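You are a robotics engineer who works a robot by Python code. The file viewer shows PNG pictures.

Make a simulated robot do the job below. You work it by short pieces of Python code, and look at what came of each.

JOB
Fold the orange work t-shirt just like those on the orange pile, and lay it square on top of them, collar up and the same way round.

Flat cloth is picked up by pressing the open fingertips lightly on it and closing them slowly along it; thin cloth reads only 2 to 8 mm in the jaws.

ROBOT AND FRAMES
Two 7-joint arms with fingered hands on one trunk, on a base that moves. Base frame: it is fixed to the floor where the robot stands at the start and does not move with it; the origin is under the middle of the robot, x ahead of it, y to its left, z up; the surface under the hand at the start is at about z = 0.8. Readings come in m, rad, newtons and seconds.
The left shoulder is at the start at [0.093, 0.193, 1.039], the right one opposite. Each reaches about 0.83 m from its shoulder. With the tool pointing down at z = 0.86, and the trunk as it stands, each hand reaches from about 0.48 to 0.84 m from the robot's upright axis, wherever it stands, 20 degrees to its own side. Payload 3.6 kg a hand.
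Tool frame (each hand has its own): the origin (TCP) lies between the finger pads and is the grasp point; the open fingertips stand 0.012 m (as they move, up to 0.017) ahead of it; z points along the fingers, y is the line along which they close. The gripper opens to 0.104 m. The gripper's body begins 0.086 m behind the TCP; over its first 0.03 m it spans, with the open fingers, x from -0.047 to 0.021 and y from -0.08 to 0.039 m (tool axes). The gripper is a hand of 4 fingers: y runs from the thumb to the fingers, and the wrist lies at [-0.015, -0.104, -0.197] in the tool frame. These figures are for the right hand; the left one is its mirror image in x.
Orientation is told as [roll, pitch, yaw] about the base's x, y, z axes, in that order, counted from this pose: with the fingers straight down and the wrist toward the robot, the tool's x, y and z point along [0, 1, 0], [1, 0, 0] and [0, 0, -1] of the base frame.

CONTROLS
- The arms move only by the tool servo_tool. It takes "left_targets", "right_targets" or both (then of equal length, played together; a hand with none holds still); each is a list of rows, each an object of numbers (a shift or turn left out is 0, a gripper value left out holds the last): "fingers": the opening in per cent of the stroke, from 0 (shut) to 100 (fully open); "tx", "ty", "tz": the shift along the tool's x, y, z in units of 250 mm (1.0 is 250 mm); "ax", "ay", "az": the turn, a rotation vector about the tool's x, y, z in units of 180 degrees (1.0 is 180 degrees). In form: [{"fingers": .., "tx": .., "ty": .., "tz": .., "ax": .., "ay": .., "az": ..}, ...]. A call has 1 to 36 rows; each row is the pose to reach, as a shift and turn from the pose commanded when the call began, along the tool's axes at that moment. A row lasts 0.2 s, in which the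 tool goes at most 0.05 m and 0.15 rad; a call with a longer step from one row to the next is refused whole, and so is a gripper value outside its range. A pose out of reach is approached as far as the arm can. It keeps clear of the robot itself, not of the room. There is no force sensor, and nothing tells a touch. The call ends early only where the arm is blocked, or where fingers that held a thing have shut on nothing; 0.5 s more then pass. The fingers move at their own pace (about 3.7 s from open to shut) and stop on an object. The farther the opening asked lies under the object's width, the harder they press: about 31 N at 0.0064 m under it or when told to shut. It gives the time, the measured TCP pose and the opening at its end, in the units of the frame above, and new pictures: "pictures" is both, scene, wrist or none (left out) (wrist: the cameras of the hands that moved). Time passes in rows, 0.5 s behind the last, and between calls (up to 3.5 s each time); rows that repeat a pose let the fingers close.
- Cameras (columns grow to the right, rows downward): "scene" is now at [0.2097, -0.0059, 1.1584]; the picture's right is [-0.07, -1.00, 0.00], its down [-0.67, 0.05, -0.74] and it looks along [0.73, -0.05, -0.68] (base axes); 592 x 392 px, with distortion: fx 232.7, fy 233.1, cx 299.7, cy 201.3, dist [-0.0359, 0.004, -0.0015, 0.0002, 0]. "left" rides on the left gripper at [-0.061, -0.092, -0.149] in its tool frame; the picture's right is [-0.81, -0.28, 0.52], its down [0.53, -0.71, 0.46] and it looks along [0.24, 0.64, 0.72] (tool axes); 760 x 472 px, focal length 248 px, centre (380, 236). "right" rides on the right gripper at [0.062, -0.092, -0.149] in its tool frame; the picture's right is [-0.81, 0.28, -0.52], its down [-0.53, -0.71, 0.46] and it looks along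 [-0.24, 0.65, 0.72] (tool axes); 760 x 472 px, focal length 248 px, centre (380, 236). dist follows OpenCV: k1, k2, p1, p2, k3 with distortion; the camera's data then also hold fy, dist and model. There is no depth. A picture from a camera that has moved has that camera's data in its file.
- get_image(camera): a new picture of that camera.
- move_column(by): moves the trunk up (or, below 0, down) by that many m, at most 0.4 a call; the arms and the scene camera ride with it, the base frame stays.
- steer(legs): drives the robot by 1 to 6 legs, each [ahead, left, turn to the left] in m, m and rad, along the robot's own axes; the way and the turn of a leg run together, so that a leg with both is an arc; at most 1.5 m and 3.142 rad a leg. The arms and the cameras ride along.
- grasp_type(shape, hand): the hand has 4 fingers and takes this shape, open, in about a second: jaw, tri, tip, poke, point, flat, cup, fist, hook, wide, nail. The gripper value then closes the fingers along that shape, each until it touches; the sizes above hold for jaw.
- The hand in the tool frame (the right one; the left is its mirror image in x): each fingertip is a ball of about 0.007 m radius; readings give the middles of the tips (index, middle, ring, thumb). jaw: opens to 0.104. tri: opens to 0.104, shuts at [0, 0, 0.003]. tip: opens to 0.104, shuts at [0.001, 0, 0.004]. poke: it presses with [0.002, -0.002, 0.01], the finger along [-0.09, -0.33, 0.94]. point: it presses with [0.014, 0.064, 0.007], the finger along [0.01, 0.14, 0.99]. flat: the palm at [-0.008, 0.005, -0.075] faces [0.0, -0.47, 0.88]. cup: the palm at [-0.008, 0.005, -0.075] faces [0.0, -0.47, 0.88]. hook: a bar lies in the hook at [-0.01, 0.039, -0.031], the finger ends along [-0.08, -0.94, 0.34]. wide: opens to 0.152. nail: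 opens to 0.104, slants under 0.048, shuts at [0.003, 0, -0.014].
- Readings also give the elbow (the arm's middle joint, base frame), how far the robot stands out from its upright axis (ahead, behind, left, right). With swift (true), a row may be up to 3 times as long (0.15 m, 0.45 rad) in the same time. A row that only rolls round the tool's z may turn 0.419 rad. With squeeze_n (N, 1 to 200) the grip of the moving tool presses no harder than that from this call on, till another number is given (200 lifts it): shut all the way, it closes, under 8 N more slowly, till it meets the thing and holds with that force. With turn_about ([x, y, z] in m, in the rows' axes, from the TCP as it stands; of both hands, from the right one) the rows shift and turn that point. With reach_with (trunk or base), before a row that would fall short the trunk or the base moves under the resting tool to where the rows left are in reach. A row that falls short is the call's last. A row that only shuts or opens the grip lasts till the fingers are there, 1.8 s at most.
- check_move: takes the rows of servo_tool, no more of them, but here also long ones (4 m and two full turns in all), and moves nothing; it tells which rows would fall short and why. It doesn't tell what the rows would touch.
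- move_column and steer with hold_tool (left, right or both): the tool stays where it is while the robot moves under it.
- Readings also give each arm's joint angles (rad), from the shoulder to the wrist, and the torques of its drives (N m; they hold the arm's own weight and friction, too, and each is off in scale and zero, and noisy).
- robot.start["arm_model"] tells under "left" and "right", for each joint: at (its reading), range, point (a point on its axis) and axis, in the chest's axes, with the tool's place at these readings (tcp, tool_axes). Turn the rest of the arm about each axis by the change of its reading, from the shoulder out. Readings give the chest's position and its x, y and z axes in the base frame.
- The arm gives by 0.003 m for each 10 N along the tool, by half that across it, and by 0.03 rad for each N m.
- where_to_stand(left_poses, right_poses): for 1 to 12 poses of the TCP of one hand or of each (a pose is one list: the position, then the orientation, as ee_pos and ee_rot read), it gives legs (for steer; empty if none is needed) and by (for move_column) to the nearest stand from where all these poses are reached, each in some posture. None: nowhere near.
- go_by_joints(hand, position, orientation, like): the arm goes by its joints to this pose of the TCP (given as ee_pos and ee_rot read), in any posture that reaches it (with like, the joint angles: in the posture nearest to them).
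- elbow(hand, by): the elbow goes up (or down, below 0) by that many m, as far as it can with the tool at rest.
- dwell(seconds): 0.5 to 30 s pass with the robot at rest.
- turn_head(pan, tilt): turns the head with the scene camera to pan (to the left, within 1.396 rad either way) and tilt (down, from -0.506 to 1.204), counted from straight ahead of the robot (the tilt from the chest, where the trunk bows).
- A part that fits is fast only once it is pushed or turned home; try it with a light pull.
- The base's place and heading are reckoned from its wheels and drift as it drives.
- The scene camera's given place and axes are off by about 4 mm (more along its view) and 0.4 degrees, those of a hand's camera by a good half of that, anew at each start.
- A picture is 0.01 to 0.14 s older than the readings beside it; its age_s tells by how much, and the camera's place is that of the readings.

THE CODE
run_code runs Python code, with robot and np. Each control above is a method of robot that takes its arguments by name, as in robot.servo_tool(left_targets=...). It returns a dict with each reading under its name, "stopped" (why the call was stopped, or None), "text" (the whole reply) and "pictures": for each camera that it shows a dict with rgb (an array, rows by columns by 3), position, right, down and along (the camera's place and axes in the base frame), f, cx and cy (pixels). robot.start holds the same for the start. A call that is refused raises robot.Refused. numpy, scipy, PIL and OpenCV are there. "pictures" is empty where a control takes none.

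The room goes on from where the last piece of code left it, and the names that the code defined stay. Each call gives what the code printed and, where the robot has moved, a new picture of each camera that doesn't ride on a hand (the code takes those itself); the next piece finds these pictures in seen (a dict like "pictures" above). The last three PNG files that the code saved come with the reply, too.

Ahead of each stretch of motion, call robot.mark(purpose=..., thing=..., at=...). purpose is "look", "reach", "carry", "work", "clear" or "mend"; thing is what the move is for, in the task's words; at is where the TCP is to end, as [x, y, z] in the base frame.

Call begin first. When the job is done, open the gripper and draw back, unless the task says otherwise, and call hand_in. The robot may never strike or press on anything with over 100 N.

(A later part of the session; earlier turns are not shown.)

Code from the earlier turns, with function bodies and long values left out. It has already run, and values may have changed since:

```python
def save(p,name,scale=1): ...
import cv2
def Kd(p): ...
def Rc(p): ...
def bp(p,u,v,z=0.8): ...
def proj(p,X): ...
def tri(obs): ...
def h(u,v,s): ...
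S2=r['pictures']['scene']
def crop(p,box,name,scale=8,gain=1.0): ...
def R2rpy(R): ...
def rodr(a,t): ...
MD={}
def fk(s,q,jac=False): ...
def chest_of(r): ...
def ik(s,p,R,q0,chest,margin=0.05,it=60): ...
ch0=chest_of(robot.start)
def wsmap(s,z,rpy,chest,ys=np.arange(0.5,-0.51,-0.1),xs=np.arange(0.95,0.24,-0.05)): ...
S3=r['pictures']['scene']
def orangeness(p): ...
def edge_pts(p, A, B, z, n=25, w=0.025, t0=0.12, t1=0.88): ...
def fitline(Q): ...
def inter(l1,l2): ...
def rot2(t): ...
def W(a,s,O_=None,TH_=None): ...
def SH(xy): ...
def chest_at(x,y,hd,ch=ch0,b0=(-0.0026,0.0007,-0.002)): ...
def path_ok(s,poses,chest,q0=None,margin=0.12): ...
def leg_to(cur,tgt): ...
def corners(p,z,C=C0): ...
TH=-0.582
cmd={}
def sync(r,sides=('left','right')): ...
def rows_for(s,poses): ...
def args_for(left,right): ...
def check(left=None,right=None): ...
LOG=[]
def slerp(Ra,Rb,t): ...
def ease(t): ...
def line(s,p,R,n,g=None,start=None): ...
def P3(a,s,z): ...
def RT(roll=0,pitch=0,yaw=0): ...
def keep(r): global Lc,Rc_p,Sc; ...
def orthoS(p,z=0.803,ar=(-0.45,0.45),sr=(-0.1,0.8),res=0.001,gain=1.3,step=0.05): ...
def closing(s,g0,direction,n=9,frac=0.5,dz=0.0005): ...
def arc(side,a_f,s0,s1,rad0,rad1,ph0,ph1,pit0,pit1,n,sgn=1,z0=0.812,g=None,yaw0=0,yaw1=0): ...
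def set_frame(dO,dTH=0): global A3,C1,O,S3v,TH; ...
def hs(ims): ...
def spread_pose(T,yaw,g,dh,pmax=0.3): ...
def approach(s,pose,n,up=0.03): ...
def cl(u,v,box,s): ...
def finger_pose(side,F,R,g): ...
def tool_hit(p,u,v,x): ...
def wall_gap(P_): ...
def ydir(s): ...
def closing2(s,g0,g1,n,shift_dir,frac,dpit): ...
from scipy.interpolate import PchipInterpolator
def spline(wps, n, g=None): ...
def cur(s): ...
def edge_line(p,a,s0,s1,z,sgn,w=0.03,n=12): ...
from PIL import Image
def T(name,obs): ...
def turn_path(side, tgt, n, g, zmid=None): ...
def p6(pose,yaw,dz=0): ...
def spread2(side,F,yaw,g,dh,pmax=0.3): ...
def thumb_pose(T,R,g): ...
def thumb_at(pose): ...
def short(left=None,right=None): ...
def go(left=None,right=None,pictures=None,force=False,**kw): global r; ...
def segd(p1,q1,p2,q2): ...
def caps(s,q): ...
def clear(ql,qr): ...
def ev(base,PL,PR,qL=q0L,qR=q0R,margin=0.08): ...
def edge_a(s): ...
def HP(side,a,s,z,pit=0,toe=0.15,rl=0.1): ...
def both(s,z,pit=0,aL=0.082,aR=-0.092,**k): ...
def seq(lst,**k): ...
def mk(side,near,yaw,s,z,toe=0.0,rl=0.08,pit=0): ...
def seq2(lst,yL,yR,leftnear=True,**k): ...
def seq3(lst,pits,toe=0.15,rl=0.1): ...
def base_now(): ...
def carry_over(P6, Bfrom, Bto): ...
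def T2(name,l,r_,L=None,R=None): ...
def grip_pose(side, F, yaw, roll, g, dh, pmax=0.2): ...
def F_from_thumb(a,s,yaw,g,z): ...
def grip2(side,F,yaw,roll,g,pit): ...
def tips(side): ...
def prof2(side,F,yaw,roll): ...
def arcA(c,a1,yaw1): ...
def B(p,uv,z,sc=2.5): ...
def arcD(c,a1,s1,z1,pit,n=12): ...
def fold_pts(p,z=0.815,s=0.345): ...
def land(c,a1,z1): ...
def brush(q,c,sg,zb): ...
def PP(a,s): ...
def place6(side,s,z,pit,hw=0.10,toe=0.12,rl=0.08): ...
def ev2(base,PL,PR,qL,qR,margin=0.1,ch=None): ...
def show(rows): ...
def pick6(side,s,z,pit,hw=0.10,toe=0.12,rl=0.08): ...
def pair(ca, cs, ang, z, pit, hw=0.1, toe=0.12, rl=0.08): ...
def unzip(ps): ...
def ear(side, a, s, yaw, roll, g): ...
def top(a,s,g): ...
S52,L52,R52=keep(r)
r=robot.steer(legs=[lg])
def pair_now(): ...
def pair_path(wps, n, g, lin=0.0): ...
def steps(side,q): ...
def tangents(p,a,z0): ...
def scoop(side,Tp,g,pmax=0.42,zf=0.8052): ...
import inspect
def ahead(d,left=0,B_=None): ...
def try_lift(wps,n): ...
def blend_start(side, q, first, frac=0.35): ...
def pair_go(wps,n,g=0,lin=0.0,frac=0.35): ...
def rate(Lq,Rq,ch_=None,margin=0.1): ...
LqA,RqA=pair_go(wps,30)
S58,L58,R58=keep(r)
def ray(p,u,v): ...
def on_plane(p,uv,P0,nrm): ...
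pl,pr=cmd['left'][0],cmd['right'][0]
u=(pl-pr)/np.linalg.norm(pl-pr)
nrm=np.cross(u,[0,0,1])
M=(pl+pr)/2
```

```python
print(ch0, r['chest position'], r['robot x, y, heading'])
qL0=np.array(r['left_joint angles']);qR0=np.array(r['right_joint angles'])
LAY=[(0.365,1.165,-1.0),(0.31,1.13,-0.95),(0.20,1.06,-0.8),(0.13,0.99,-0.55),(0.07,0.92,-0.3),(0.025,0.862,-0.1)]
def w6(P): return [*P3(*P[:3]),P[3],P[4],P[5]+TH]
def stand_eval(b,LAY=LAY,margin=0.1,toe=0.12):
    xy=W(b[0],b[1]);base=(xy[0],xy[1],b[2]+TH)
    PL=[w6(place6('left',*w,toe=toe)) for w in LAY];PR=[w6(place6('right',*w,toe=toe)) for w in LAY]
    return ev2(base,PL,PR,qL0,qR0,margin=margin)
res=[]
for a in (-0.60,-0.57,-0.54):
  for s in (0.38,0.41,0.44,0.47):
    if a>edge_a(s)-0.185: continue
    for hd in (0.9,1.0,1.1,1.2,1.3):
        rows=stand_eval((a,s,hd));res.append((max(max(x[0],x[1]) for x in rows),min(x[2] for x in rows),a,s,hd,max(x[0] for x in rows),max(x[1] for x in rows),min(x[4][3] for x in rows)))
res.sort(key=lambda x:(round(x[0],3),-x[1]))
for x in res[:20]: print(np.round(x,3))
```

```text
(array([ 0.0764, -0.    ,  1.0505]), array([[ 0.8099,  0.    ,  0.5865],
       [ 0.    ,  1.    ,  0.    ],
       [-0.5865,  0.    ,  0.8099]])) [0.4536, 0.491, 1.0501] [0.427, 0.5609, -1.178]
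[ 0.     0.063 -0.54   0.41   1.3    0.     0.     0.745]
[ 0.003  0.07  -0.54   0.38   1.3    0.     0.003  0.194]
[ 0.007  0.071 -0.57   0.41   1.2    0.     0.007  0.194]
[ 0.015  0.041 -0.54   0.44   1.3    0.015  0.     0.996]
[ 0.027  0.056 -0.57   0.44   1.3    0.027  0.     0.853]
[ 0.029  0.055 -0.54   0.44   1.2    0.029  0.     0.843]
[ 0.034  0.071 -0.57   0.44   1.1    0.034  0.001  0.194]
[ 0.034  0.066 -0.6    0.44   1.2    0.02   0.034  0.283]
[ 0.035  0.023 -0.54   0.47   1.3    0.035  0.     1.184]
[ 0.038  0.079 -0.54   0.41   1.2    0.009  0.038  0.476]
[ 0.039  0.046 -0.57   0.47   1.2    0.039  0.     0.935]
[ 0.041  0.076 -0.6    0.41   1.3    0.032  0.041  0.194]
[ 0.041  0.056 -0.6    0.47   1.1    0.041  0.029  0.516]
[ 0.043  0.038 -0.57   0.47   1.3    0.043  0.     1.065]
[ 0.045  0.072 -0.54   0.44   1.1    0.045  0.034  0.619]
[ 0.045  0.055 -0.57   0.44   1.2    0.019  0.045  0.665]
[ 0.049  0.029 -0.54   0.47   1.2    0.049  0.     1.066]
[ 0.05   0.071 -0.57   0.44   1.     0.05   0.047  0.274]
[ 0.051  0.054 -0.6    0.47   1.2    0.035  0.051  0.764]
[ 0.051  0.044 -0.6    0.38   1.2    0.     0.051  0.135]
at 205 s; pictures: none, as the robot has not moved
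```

```python
seenb=[]
for x in LOG:
    b=x.get('robot x, y, heading')
    if b is not None:
        v=np.round([*SH(np.array(b[:2])),b[2]-TH],2).tolist()
        if not seenb or np.abs(np.array(v)-seenb[-1]).max()>0.015: seenb.append(v)
print(seenb)
def dense(LAY,n=4):
    LAY=np.array(LAY,float);f=PchipInterpolator(np.arange(len(LAY)),LAY);return [tuple(f(t)) for t in np.linspace(0,len(LAY)-1,n*(len(LAY)-1)+1)]
def stand_eval2(b,LAY=LAY,margin=0.06,toe=0.12):
    xy=W(b[0],b[1]);base=(xy[0],xy[1],b[2]+TH)
    # from the carry pose, turned toward the first laying pose
    e=ahead(0.60,0,np.array(b));c0=pair(e[0],e[1],b[2]+np.pi/2,1.2,-0.9)
    D=dense(LAY,3);l1,r1=place6('left',*D[0],toe=toe),place6('right',*D[0],toe=toe)
    PL=[w6(np.array(c0[0])*(1-t)+np.array(l1)*t) for t in np.linspace(0,1,6)[:-1]]+[w6(place6('left',*w,toe=toe)) for w in D]
    PR=[w6(np.array(c0[1])*(1-t)+np.array(r1)*t) for t in np.linspace(0,1,6)[:-1]]+[w6(place6('right',*w,toe=toe)) for w in D]
    return ev2(base,PL,PR,qL0,qR0,margin=margin)
res=[]
for a in (-0.58,-0.56,-0.54):
  for s in (0.39,0.41,0.43):
    for hd in (1.1,1.2,1.3,1.4):
        rows=stand_eval2((a,s,hd));res.append((max(max(x[0],x[1]) for x in rows),min(x[2] for x in rows),a,s,hd,max(x[0] for x in rows),max(x[1] for x in rows),min(x[4][3] for x in rows),min(x[3][5] for x in rows),min(x[3][1] for x in rows)))
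res.sort(key=lambda x:(round(x[0],3),-x[1]))
for x in res[:24]: print(np.round(x,3))
print(MD['left']['rg'],MD['right']['rg'])
```

```text
[[-0.79, 0.24, 0.01], [-0.58, 0.29, 0.01], [-0.49, 0.29, -0.11], [-0.53, -0.09, 0.52], [-0.53, 0.28, 0.54], [-0.52, 0.39, 0.55], [-0.55, 0.54, -0.59]]
[ 0.     0.071 -0.54   0.39   1.3    0.     0.     0.469 -1.947 -0.242]
[ 0.     0.071 -0.54   0.41   1.2    0.     0.     0.475 -1.947 -0.188]
[ 0.     0.067 -0.58   0.43   1.2    0.     0.     0.4   -1.947 -0.324]
[ 0.     0.066 -0.56   0.43   1.2    0.     0.     0.615 -1.947 -0.28 ]
[ 0.     0.066 -0.56   0.41   1.3    0.     0.     0.609 -1.947 -0.333]
[ 0.     0.063 -0.54   0.41   1.3    0.     0.     0.745 -1.947 -0.284]
[ 0.     0.063 -0.54   0.39   1.4    0.     0.     0.725 -1.947 -0.341]
[ 0.     0.045 -0.54   0.43   1.3    0.     0.     0.922 -1.947 -0.327]
[ 0.003  0.071 -0.56   0.39   1.3    0.     0.003  0.194 -1.947 -0.293]
[ 0.003  0.071 -0.56   0.41   1.2    0.     0.003  0.194 -1.947 -0.233]
[ 0.004  0.064 -0.54   0.43   1.2    0.004  0.     0.748 -1.947 -0.237]
[ 0.006  0.051 -0.56   0.43   1.3    0.006  0.     0.822 -1.947 -0.341]
[ 0.008  0.048 -0.54   0.41   1.4    0.008  0.     0.906 -1.947 -0.341]
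[ 0.009  0.071 -0.58   0.41   1.3    0.009  0.     0.386 -1.947 -0.341]
[ 0.01   0.071 -0.54   0.39   1.2    0.     0.01   0.194 -1.947 -0.142]
[ 0.01   0.071 -0.54   0.41   1.1    0.006  0.01   0.194 -1.947 -0.095]
[ 0.012  0.071 -0.58   0.39   1.3    0.     0.012  0.194 -1.947 -0.341]
[ 0.012  0.071 -0.58   0.41   1.2    0.     0.012  0.194 -1.947 -0.28 ]
[ 0.012  0.071 -0.56   0.43   1.1    0.012  0.004  0.194 -1.947 -0.187]
[ 0.013  0.071 -0.58   0.43   1.1    0.004  0.013  0.194 -1.947 -0.228]
[ 0.014  0.071 -0.56   0.39   1.4    0.014  0.     0.58  -1.947 -0.341]
[ 0.018  0.06  -0.58   0.43   1.3    0.018  0.     0.697 -1.947 -0.341]
[ 0.018  0.034 -0.54   0.43   1.4    0.018  0.     1.049 -1.947 -0.341]
[ 0.019  0.071 -0.54   0.43   1.1    0.019  0.     0.454 -1.947 -0.147]
[[-1.1519  2.9671]
 [-0.4014  2.5656]
 [-2.5656  2.5656]
 [ 0.0349  2.5133]
 [-2.8623  2.8623]
 [-2.0071  2.0071]
 [-3.002   3.002 ]] [[-1.1519  2.9671]
 [-0.4014  2.5656]
 [-2.5656  2.5656]
 [ 0.0349  2.5133]
 [-2.8623  2.8623]
 [-2.0071  2.0071]
 [-3.002   3.002 ]]
at 205 s; pictures: none, as the robot has not moved
```

```python
import re
pics={k:v for k,v in globals().items() if re.fullmatch(r'[LRS]\d+[a-z]?',k) and isinstance(v,dict) and 'rgb' in v}
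print(len(pics))
def stand_of(k):
    n=re.findall(r'\d+',k)[0];Sx=pics.get('S'+n)
    if Sx is None: return None
    p=SH(Sx['position']);return min(seenb,key=lambda b:np.linalg.norm(np.array(b[:2])+0.19*np.array([np.cos(b[2]),np.sin(b[2])])-p))
cand=[]
for k,v in pics.items():
    if k[0]=='S':continue
    b=stand_of(k)
    if b is None: continue
    uv=proj(v,P3(b[0],b[1],0.8))[0]
    if 0<uv[0]<760 and 0<uv[1]<472: cand.append(k);print(k,b,uv.round())
print([ (k,np.round(np.arctan2(*(rot2(-TH)@np.array(v['along'][:2]))[::-1]),2),np.round(v['along'][2],2)) for k,v in pics.items() if k[0]=='S'])
```

```text
164
[('S2', np.float64(1.19), np.float64(-0.52)), ('S3', np.float64(0.79), np.float64(-0.88)), ('S4', np.float64(0.21), np.float64(-0.88)), ('S5', np.float64(0.21), np.float64(-0.88)), ('S6', np.float64(0.21), np.float64(-0.88)), ('S7', np.float64(0.21), np.float64(-0.88)), ('S8', np.float64(0.21), np.float64(-0.88)), ('S9', np.float64(0.21), np.float64(-0.88)), ('S10', np.float64(0.21), np.float64(-0.88)), ('S11', np.float64(0.21), np.float64(-0.88)), ('S12', np.float64(0.21), np.float64(-0.88)), ('S13', np.float64(0.21), np.float64(-0.88)), ('S14', np.float64(0.21), np.float64(-0.88)), ('S15', np.float64(0.21), np.float64(-0.88)), ('S16', np.float64(0.08), np.float64(-0.88)), ('S17', np.float64(0.08), np.float64(-0.88)), ('S18', np.float64(0.08), np.float64(-0.88)), ('S19', np.float64(0.08), np.float64(-0.88)), ('S20', np.float64(0.08), np.float64(-0.88)), ('S21', np.float64(0.08), np.float64(-0.88)), ('S22', np.float64(0.08), np.float64(-0.88)), ('S24', np.float64(0.08), np.float64(-0.88)), ('S25', np.float64(0.08), np.float64(-0.88)), ('S26', np.float64(0.08), np.float64(-0.88)), ('S27', np.float64(0.08), np.float64(-0.88)), ('S28', np.float64(0.08), np.float64(-0.88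)), ('S29', np.float64(0.08), np.float64(-0.88)), ('S30', np.float64(0.08), np.float64(-0.88)), ('S31', np.float64(0.08), np.float64(-0.88)), ('S32', np.float64(0.08), np.float64(-0.88)), ('S33', np.float64(0.08), np.float64(-0.88)), ('S34', np.float64(0.08), np.float64(-0.88)), ('S35', np.float64(0.08), np.float64(-0.88)), ('S36', np.float64(0.08), np.float64(-0.88)), ('S37', np.float64(0.08), np.float64(-0.88)), ('S38', np.float64(0.08), np.float64(-0.88)), ('S39', np.float64(0.08), np.float64(-0.88)), ('S40', np.float64(0.73), np.float64(-0.88)), ('S41', np.float64(0.73), np.float64(-0.88)), ('S42', np.float64(0.73), np.float64(-0.88)), ('S43', np.float64(0.73), np.float64(-0.88)), ('S44', np.float64(0.73), np.float64(-0.88)), ('S45', np.float64(0.73), np.float64(-0.88)), ('S46', np.float64(0.72), np.float64(-0.88)), ('S47', np.float64(0.73), np.float64(-0.88)), ('S48', np.float64(0.75), np.float64(-0.88)), ('S49', np.float64(0.75), np.float64(-0.88)), ('S50', np.float64(0.75), np.float64(-0.88)), ('S51', np.float64(0.75), np.float64(-0.88)), ('S52', np.float64(0.75), np.float64(-0.88)), ('S53', np.float64(-0.39), np.float64(-0.88)), ('S54', np.float64(-0.39), np.float64(-0.88)), ('S55', np.float64(-0.39), np.float64(-0.88)), ('S56', np.float64(-0.39), np.float64(-0.88)), ('S57', np.float64(-0.39), np.float64(-0.88)), ('S58', np.float64(-0.39), np.float64(-0.88))]
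at 205 s; pictures: none, as the robot has not moved
```

```python
save(S2,'c1.png',2.5);save(S3,'c2.png',2.5);save(S52,'c3.png',2.5)
print(robot.start['text'][:3000])
```

```text
time: 0.0
left_ee_pos: [0.4324, 0.2771, 1.0976]
left_ee_rot: [0.002, 0.002, 0.0]
left_grip_width: 0.1036
left_shape: jaw
left_fingertips: [[-0.0056, 0.0578, 0.0034], [0.0113, 0.0592, 0.0039], [0.0278, 0.0598, 0.0007], [0.0013, -0.06, 0.0016]]
left_joint angles: [2.733, 1.229, -1.229, 2.049, 1.649, -1.801, 0.822]
left_joint torques: [7.64, -5.53, 5.47, -2.46, -0.43, 0.46, 0.09]
left_elbow: [0.2, 0.477, 1.114]
right_ee_pos: [0.4823, -0.1503, 1.0302]
right_ee_rot: [0.0, 0.0, 0.0]
right_grip_width: 0.1036
right_shape: jaw
right_fingertips: [[0.0056, 0.0579, 0.0038], [-0.0113, 0.0584, 0.004], [-0.0278, 0.0588, 0.0006], [-0.0004, -0.0591, 0.0017]]
right_joint angles: [2.55, 0.902, -1.297, 2.128, -1.703, 1.7, -1.951]
right_joint torques: [12.3, -2.11, 5.16, -1.93, -0.43, -0.2, 0.0]
right_elbow: [0.292, -0.42, 1.121]
trunk travel left (down, up): [-0.267, 0.27]
robot x, y, heading: [-0.0026, 0.0007, -0.002]
stands out: [0.56, 0.29, 0.55, 0.49]
chest position: [0.0764, -0.0, 1.0505]
chest axes: [[0.8099, 0.0, -0.5865], [0.0, 1.0, 0.0], [0.5865, 0.0, 0.8099]]
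head pan, tilt: [-0.07, 0.744]
at 205 s; pictures: c1.png, c2.png, c3.png
```

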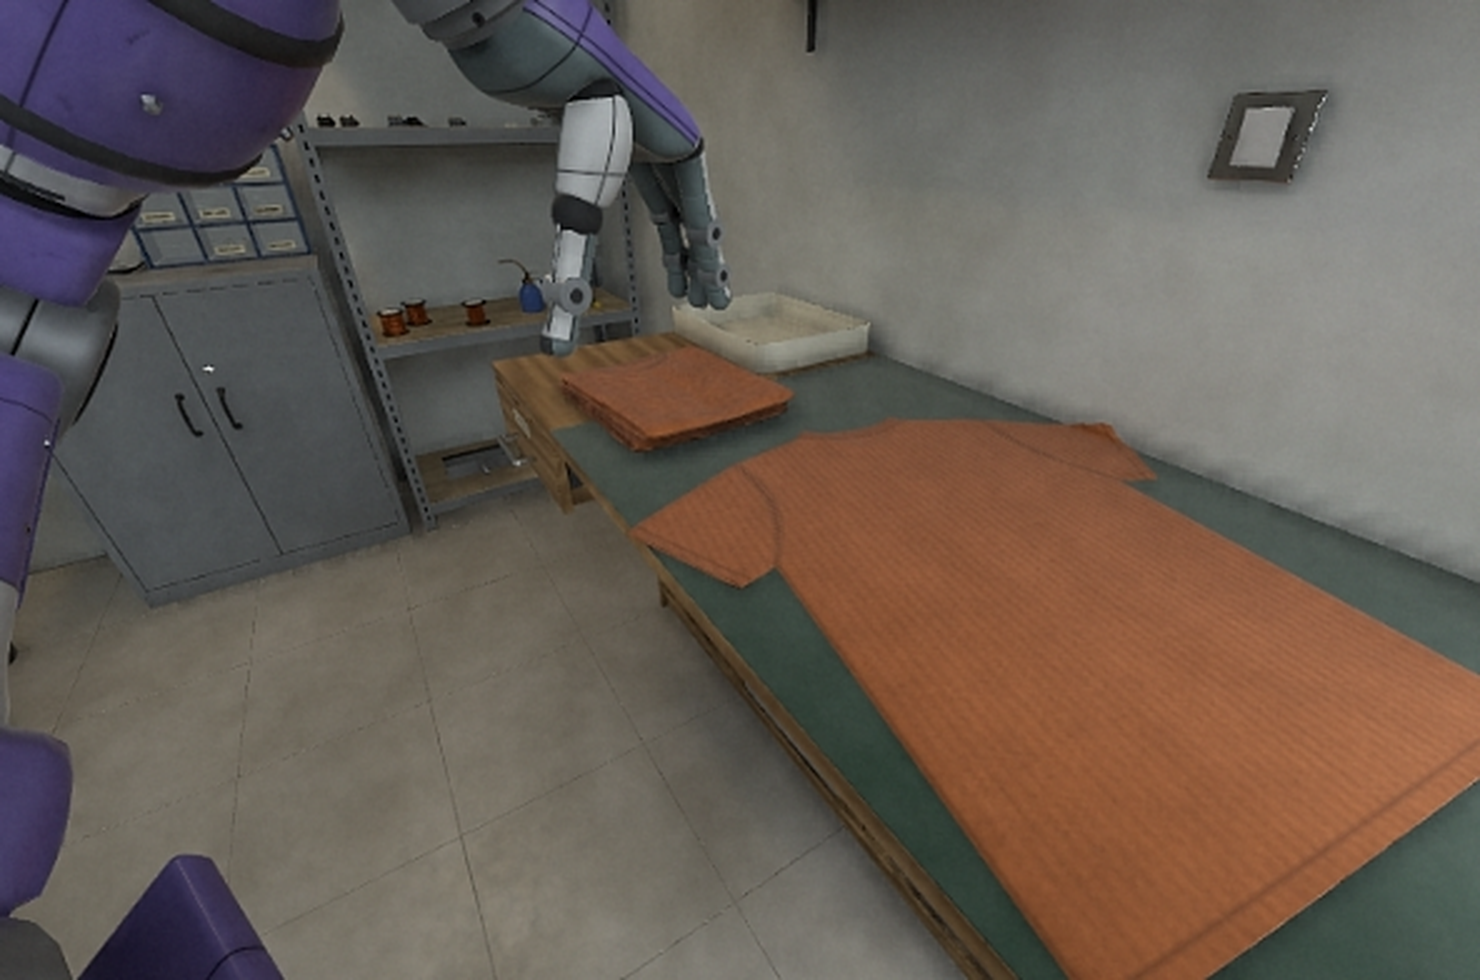

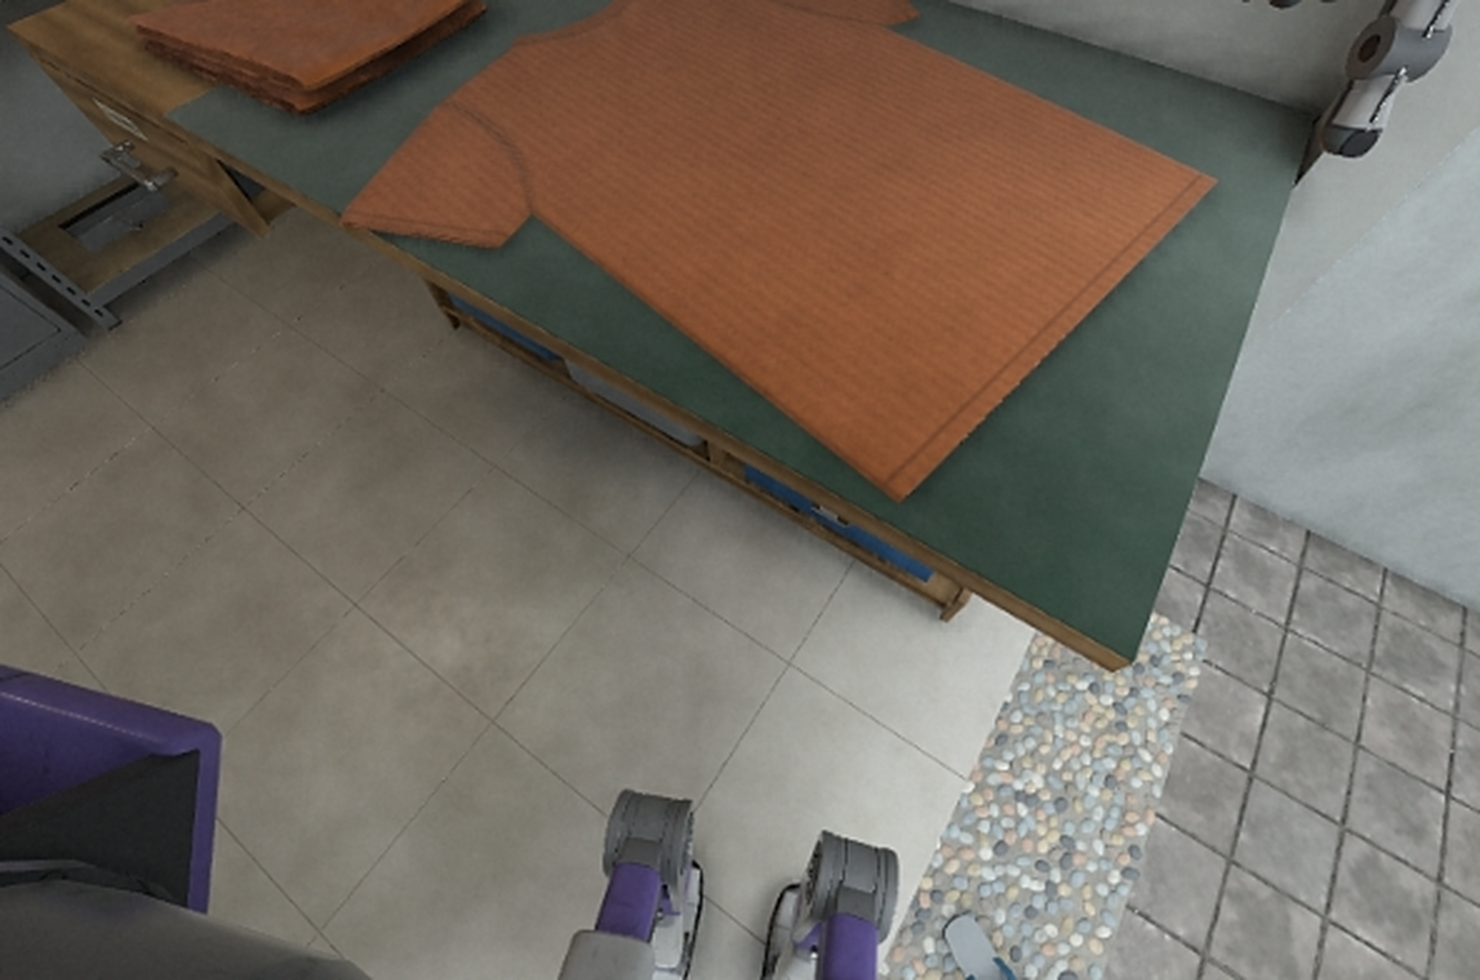

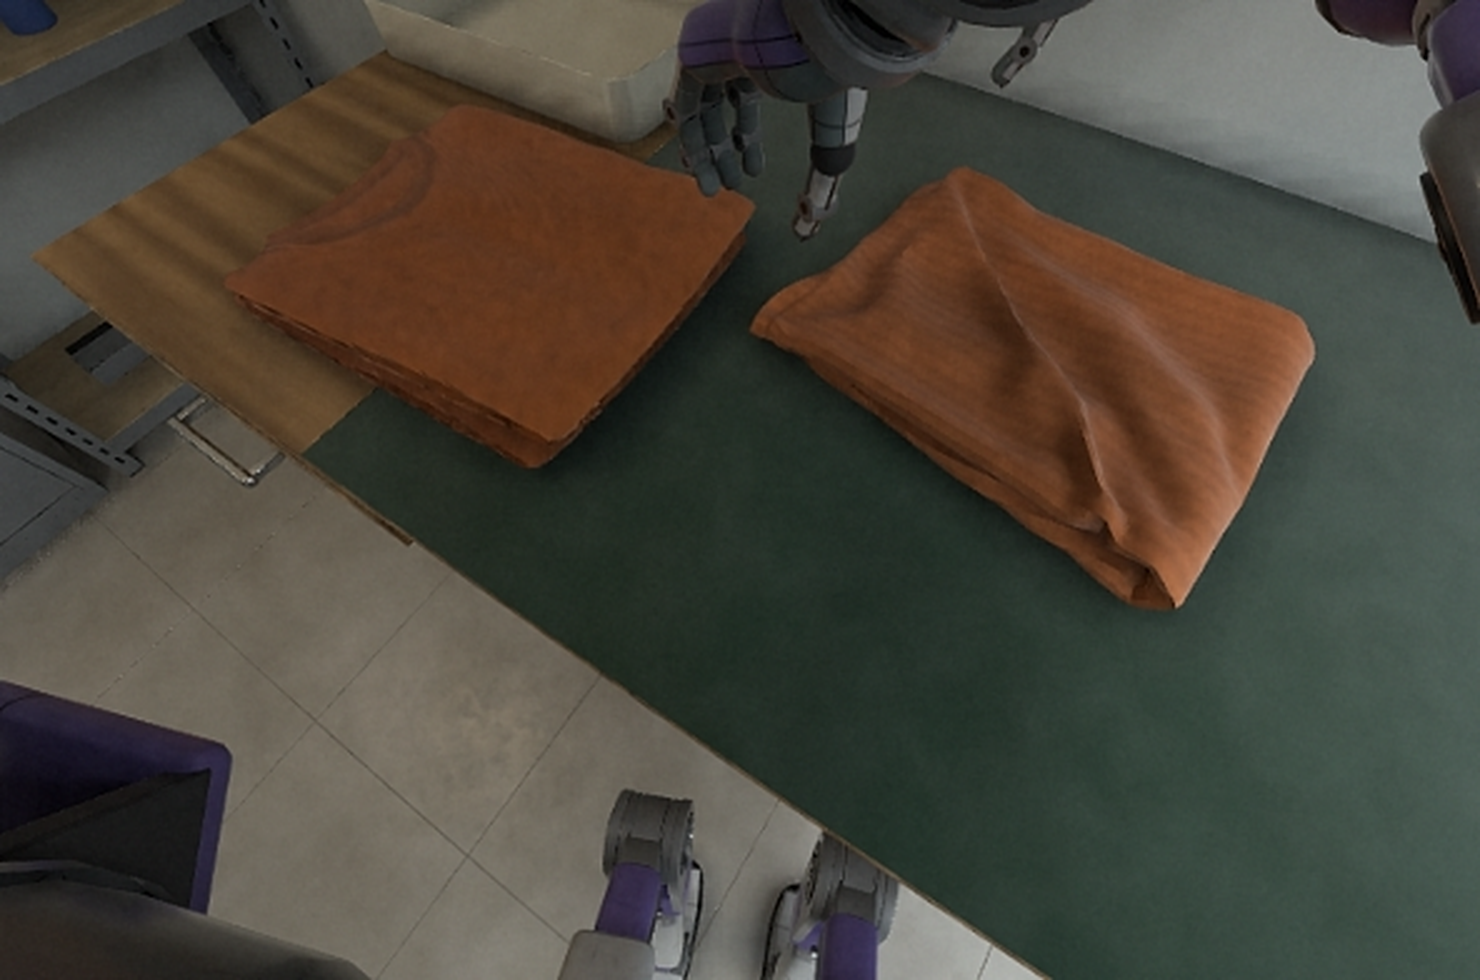

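```python
Bt=np.array([-0.553,0.412,1.26]);leg=leg_to(base_now(),Bt);print(leg)
c=carry_over(cur('right'),Bt,base_now())
robot.mark(purpose='carry',thing='folded orange work t-shirt, to the orange pile',at=[float(x) for x in P3(*c[:3])])
r=robot.steer(legs=[leg]);sync(r);LOG.append({a:b for a,b in r.items() if a!='pictures'})
print(r['stopped'],base_now(),r['left_grip_width'],r['right_grip_width']);print(r['text'][:400])
S59a=r['pictures']['scene']
r=robot.turn_head(pan=-0.35,tilt=0.8)
S59,L59,R59=keep(r);print(cur('left'),cur('right'))
```

```text
[-0.04968090956920375, -0.1391893864631276, 1.8499999999999996]
None [-0.5562  0.4113  1.23  ] 0.0056 0.0048
time: 209.8
left_ee_pos: [0.7702, 0.9005, 1.2]
left_ee_rot: [-0.084, -0.899, 0.531]
left_grip_width: 0.0056
left_shape: jaw
left_fingertips: [[-0.0073, 0.0147, 0.0053], [0.0118, 0.0109, 0.0047], [0.0267, 0.0067, -0.0001], [-0.0019, -0.0032, -0.0004]]
left_joint angles: [2.651, 0.878, -1.396, 2.061, 0.695, -1.141, 1.276]
left_joint torques: [12.29, -2.94, 7.15, -2.95, -0.99, 0.14, 0.16]
left_elbow:
[np.float64(-0.45481552113617224), np.float64(1.0125312134677182), np.float64(1.2), np.float64(-0.08399999999999999), np.float64(-0.899), np.float64(1.1189999999999998)] [np.float64(-0.2620851137883008), np.float64(0.9449959627942843), np.float64(1.2001), np.float64(0.07699999999999985), np.float64(-0.902), np.float64(1.359)]
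at 211 s; pictures: scene, scene.png, left.png, right.png
```

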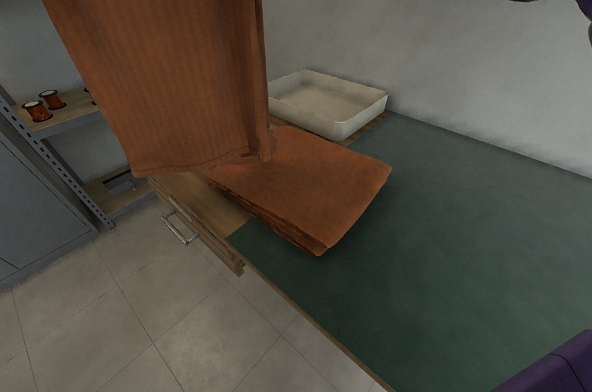

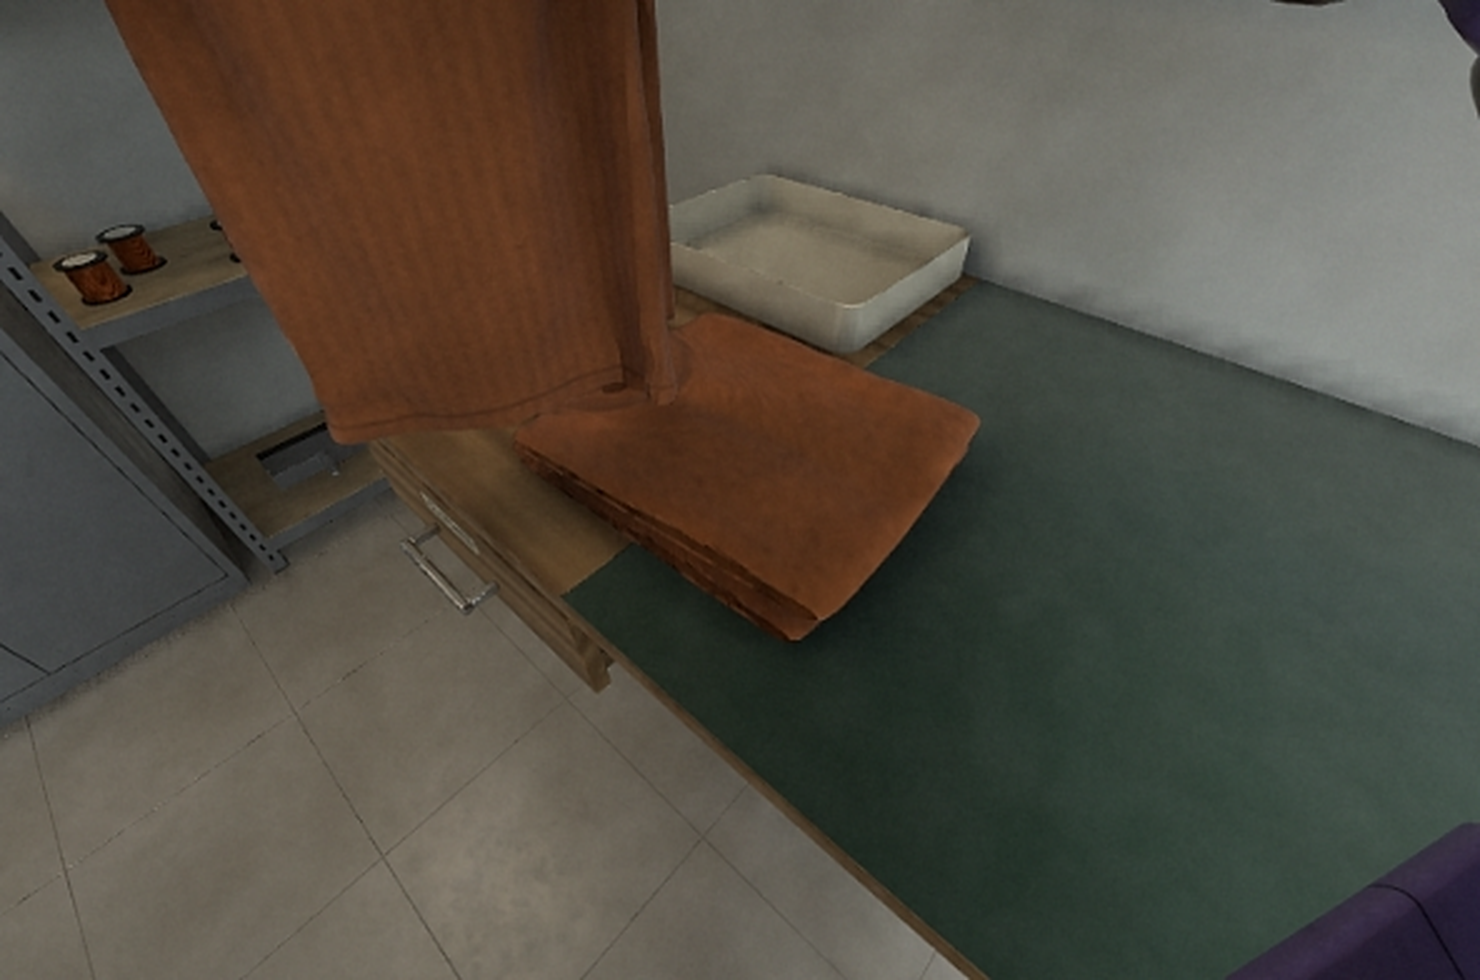

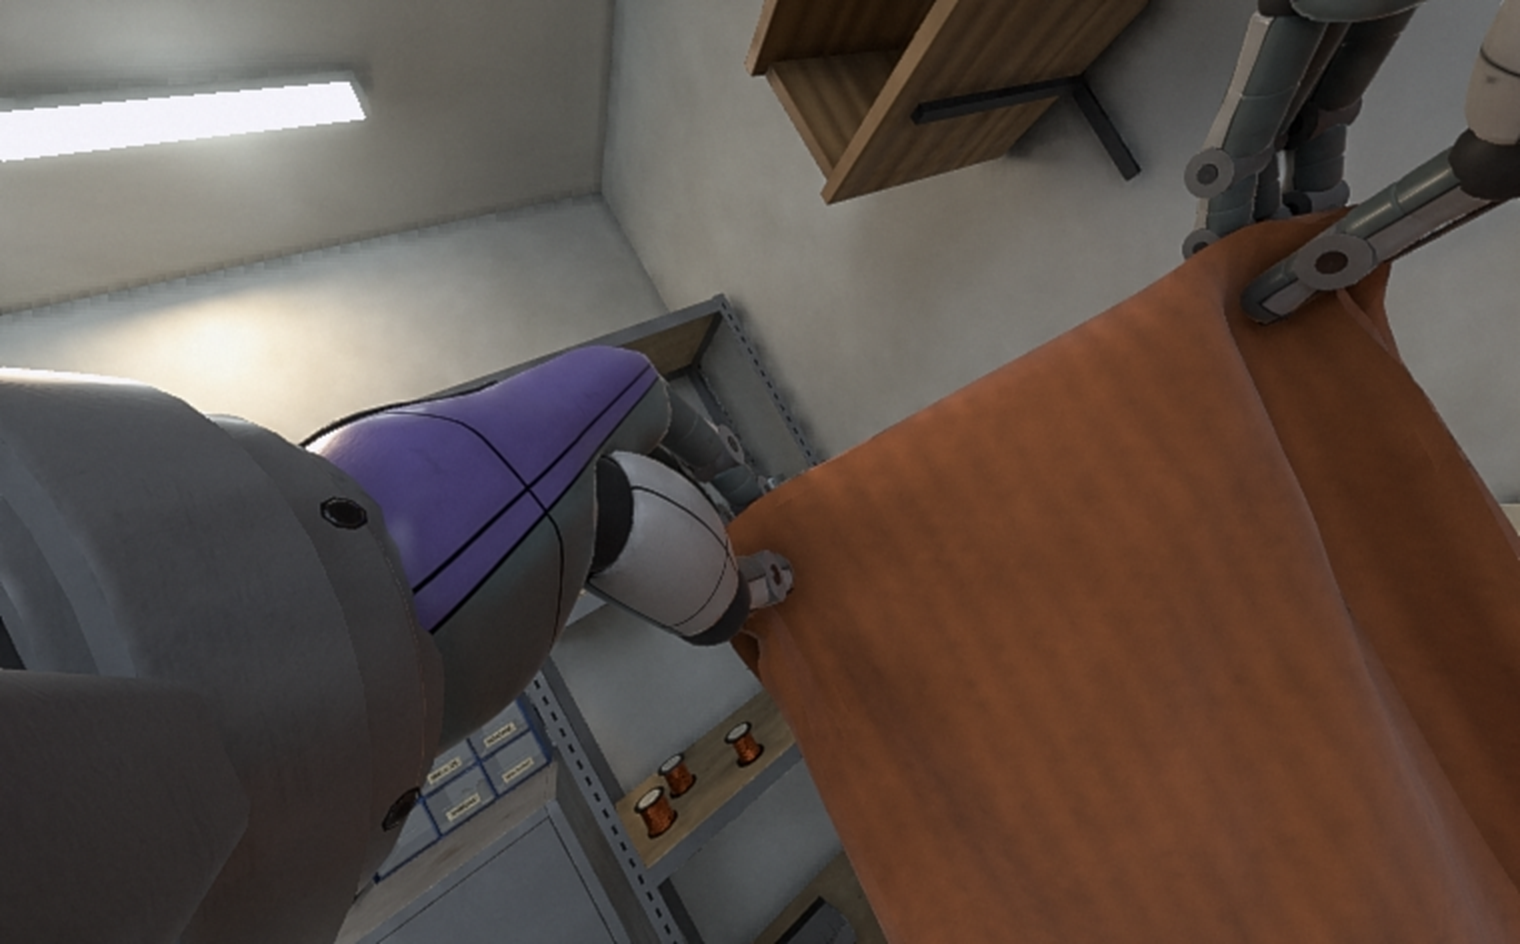

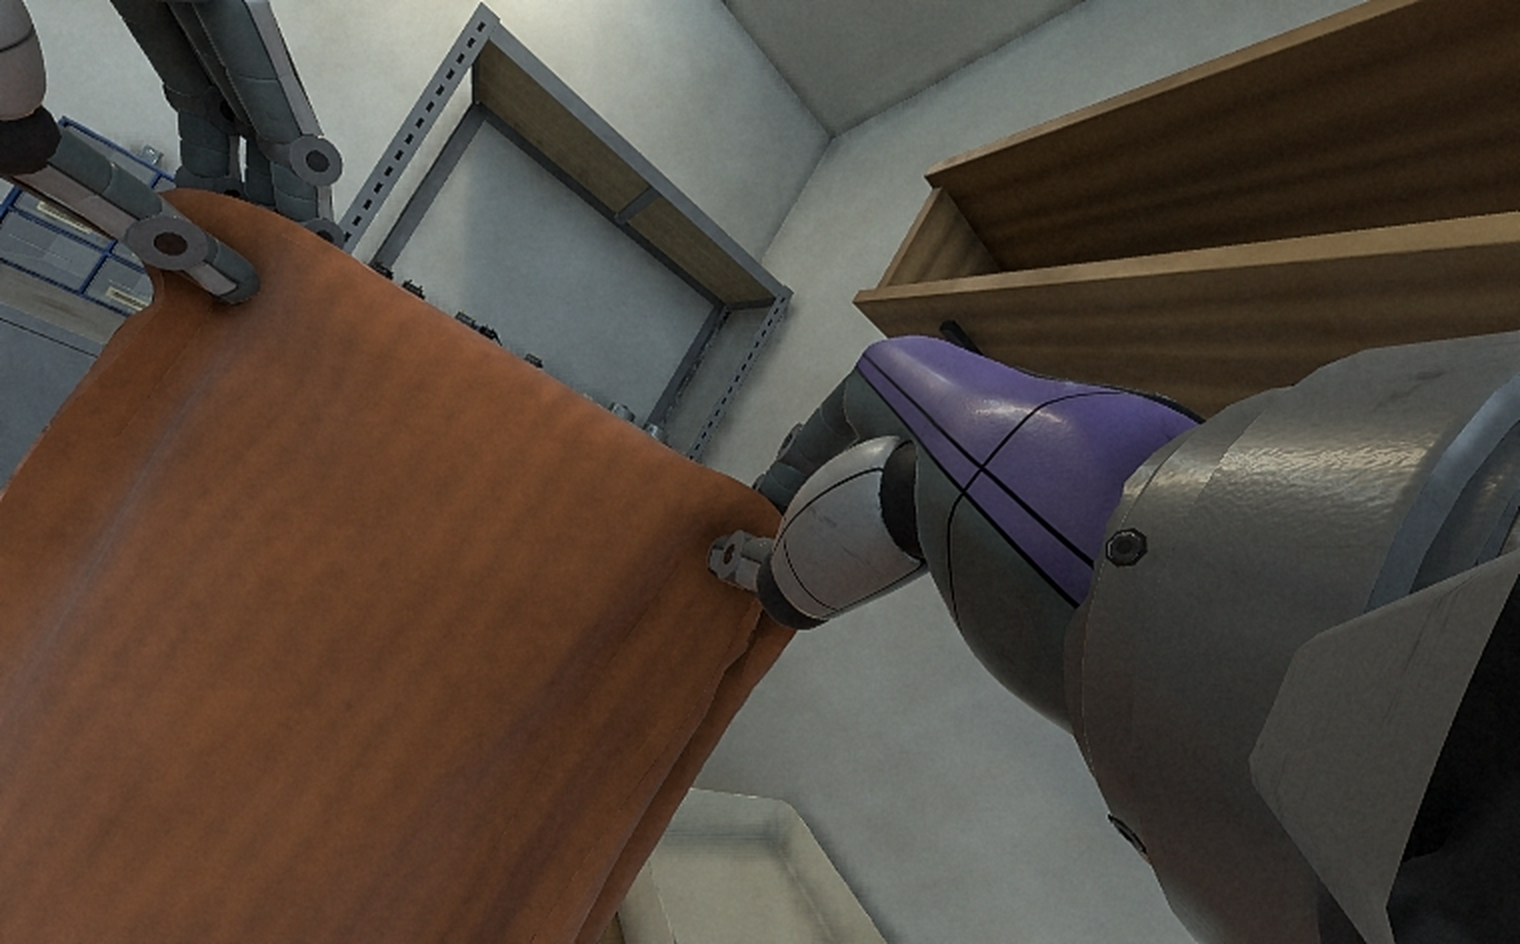

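```python
Image.fromarray(orthoS(S59,z=0.836,ar=(-0.5,0.1),sr=(0.6,1.2),res=0.0006,gain=1.6)).save('c1.png')
crop(S59,(120,100,420,270),'c2.png',5,1.7)
for nme,uv in dict(fold_near=(822,620),fold_far=(981,419),sh_far=(708,312),sh_near=(513,432),low_near=(795,640)).items():
    print(nme,[B(S59,uv,z) for z in (0.83,0.836)])
print('mat corner',B(S59,(561,596),0.80),B(S52,(303,455),0.80),'tray',B(S59,(850,353),0.8),B(S52,(625,143),0.8))
for nme,uv in dict(fold_near=(556,441),fold_far=(755,205),sh_far=(458,104),sh_near=(225,283),low_near=(535,468)).items():
    print('S52',nme,[B(S52,uv,z) for z in (0.83,0.836)])
```

```text
fold_near [[-0.2918, 0.7234], [-0.295, 0.7209]]
fold_far [[-0.0301, 0.7832], [-0.0382, 0.7797]]
sh_far [[-0.1021, 1.1017], [-0.1088, 1.0922]]
sh_near [[-0.3662, 1.0372], [-0.368, 1.0289]]
low_near [[-0.3154, 0.7237], [-0.3181, 0.7212]]
mat corner [-0.41, 0.8729] [-0.4157, 0.8698] tray [-0.0018, 0.9688] [-0.021, 0.9805]
S52 fold_near [[-0.2951, 0.7254], [-0.2964, 0.7208]]
S52 fold_far [[-0.0385, 0.7907], [-0.045, 0.7848]]
S52 sh_far [[-0.1158, 1.1084], [-0.1208, 1.0963]]
S52 sh_near [[-0.3783, 1.0322], [-0.3781, 1.0215]]
S52 low_near [[-0.3163, 0.7191], [-0.3173, 0.7147]]
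at 211 s; pictures: c1.png, c2.png
```

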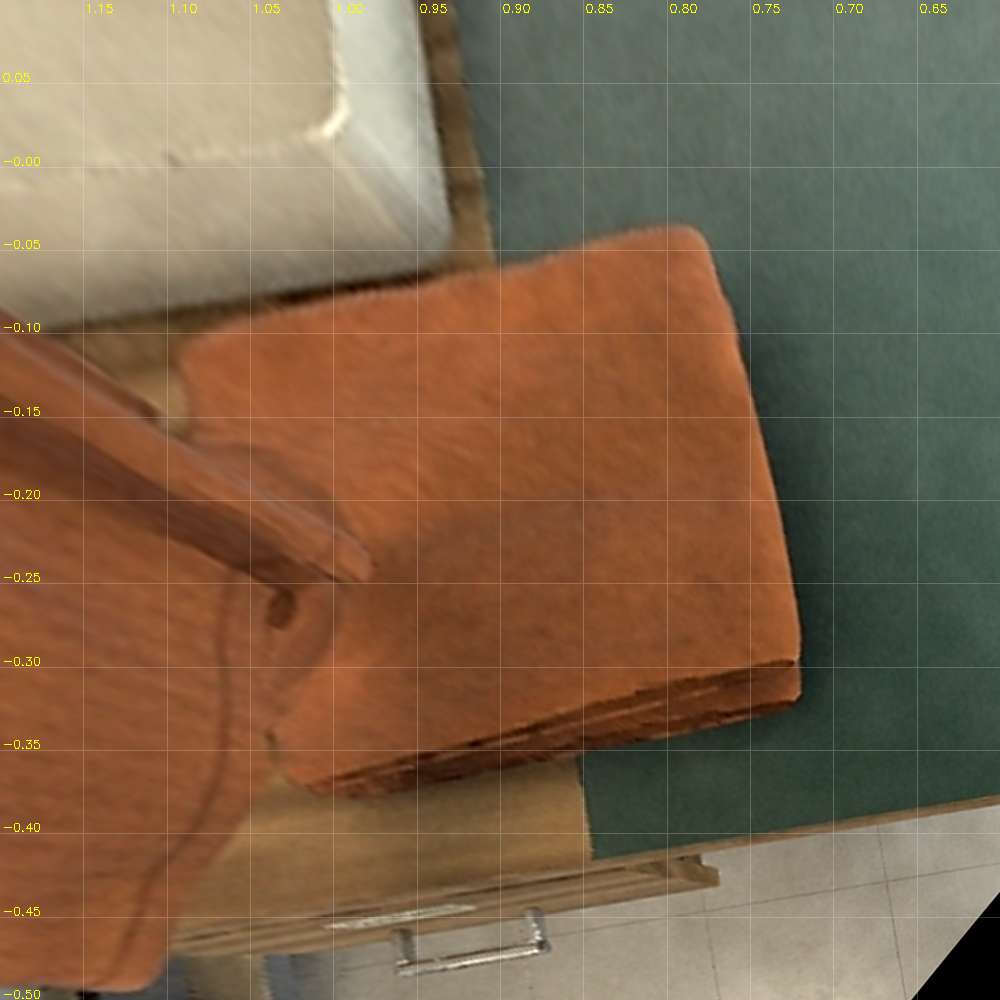

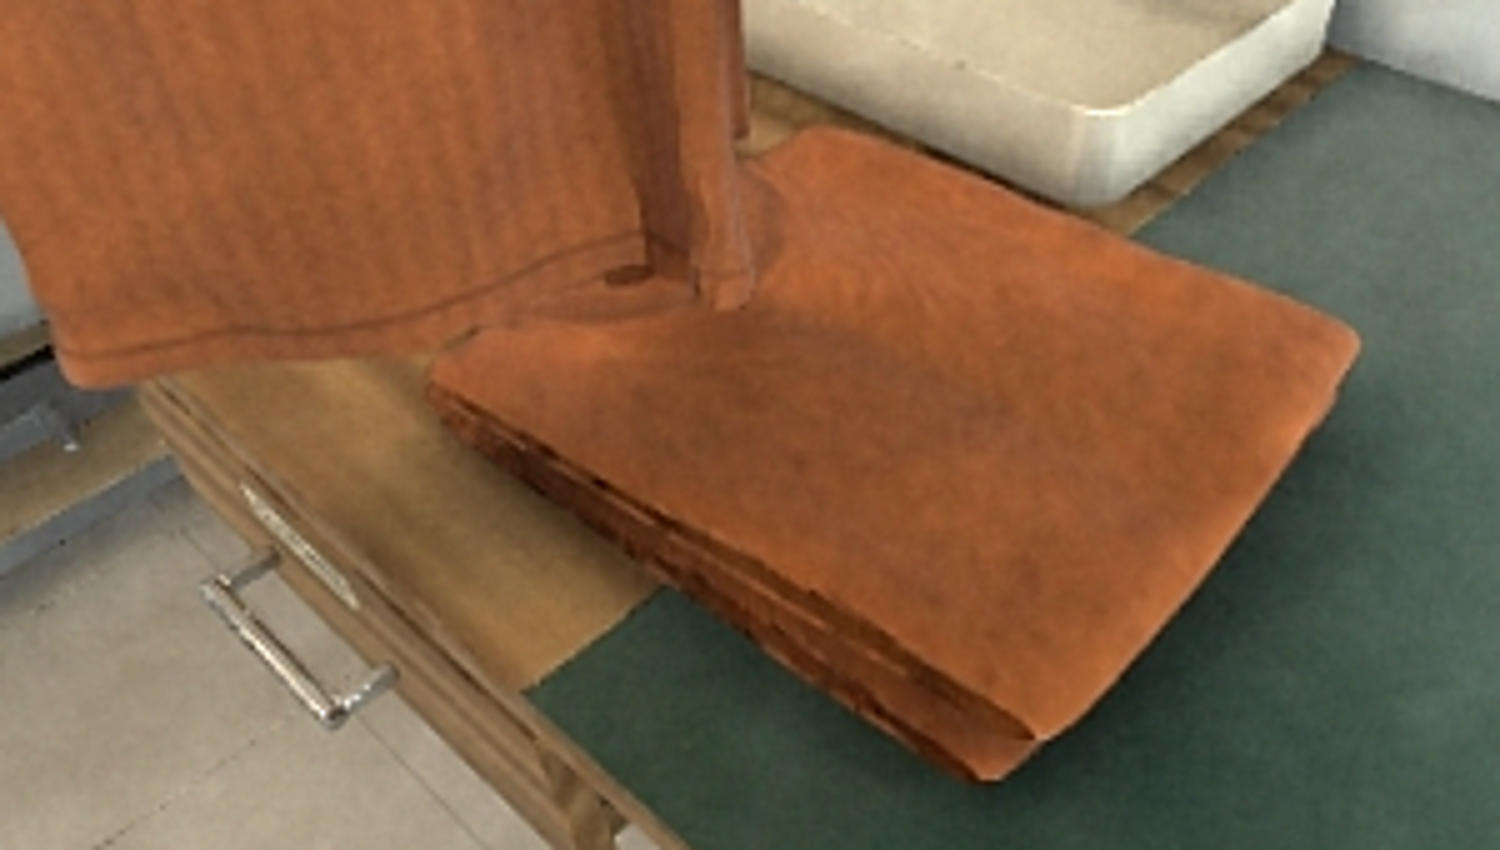

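```python
PO=np.array([-0.166,0.750]);PH=0.231
pl,pr=cmd['left'][0],cmd['right'][0];u=(pl-pr)/np.linalg.norm(pl-pr);nrm=np.cross(u,[0,0,1]);M=(pl+pr)/2
def loc(X): return np.round([(X-M)@u,(X-M)@nrm,X[2]-M[2]],3)
# seam line of the hem, from c2 crop (x5, origin 120,100)
pts=[(62,357),(200,337),(300,333),(400,318),(480,290),(560,250),(600,238),(640,237),(645,245),(695,272),(748,272)]
for zz in (0.895,0.905):
    print(zz,[loc(bp(S59,120+(x+.5)/5-.5,100+(y+.5)/5-.5,zz))[:2].tolist() for x,y in pts])
print('tips');
for s_ in('left','right'):
    print(s_,[loc(P3(*t)).tolist() for t in tips(s_)],r[s_+'_fingertips'])
crop(S59,(200,0,300,180),'c1.png',7,1.8)
crop(R59,(240,200,440,472),'c2.png',4.5,1.6)
crop(L59,(560,60,760,330),'c3.png',4.5,1.6)
```

```text
0.895 [[0.141, 0.013], [0.093, 0.008], [0.058, -0.003], [0.023, -0.006], [-0.008, 0.001], [-0.041, 0.018], [-0.057, 0.021], [-0.072, 0.016], [-0.073, 0.009], [-0.087, -0.016], [-0.107, -0.023]]
0.905 [[0.134, -0.003], [0.088, -0.008], [0.055, -0.018], [0.02, -0.022], [-0.008, -0.014], [-0.04, 0.002], [-0.056, 0.005], [-0.071, -0.0], [-0.071, -0.006], [-0.085, -0.031], [-0.104, -0.038]]
tips
left [[0.093, 0.012, 0.008], [0.112, 0.013, 0.005], [0.128, 0.009, 0.004], [0.101, -0.002, -0.002]] [[-0.0073, 0.0147, 0.0053], [0.0118, 0.0109, 0.0047], [0.0267, 0.0067, -0.0001], [-0.0019, -0.0032, -0.0004]]
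right [[-0.096, 0.013, 0.009], [-0.112, 0.008, 0.004], [-0.13, 0.009, 0.002], [-0.094, -0.002, -0.002]] [[0.0042, 0.0156, 0.0051], [-0.0114, 0.0071, 0.0022], [-0.0288, 0.0048, 0.0012], [0.0083, -0.0021, 0.0004]]
at 211 s; pictures: c1.png, c2.png, c3.png
```

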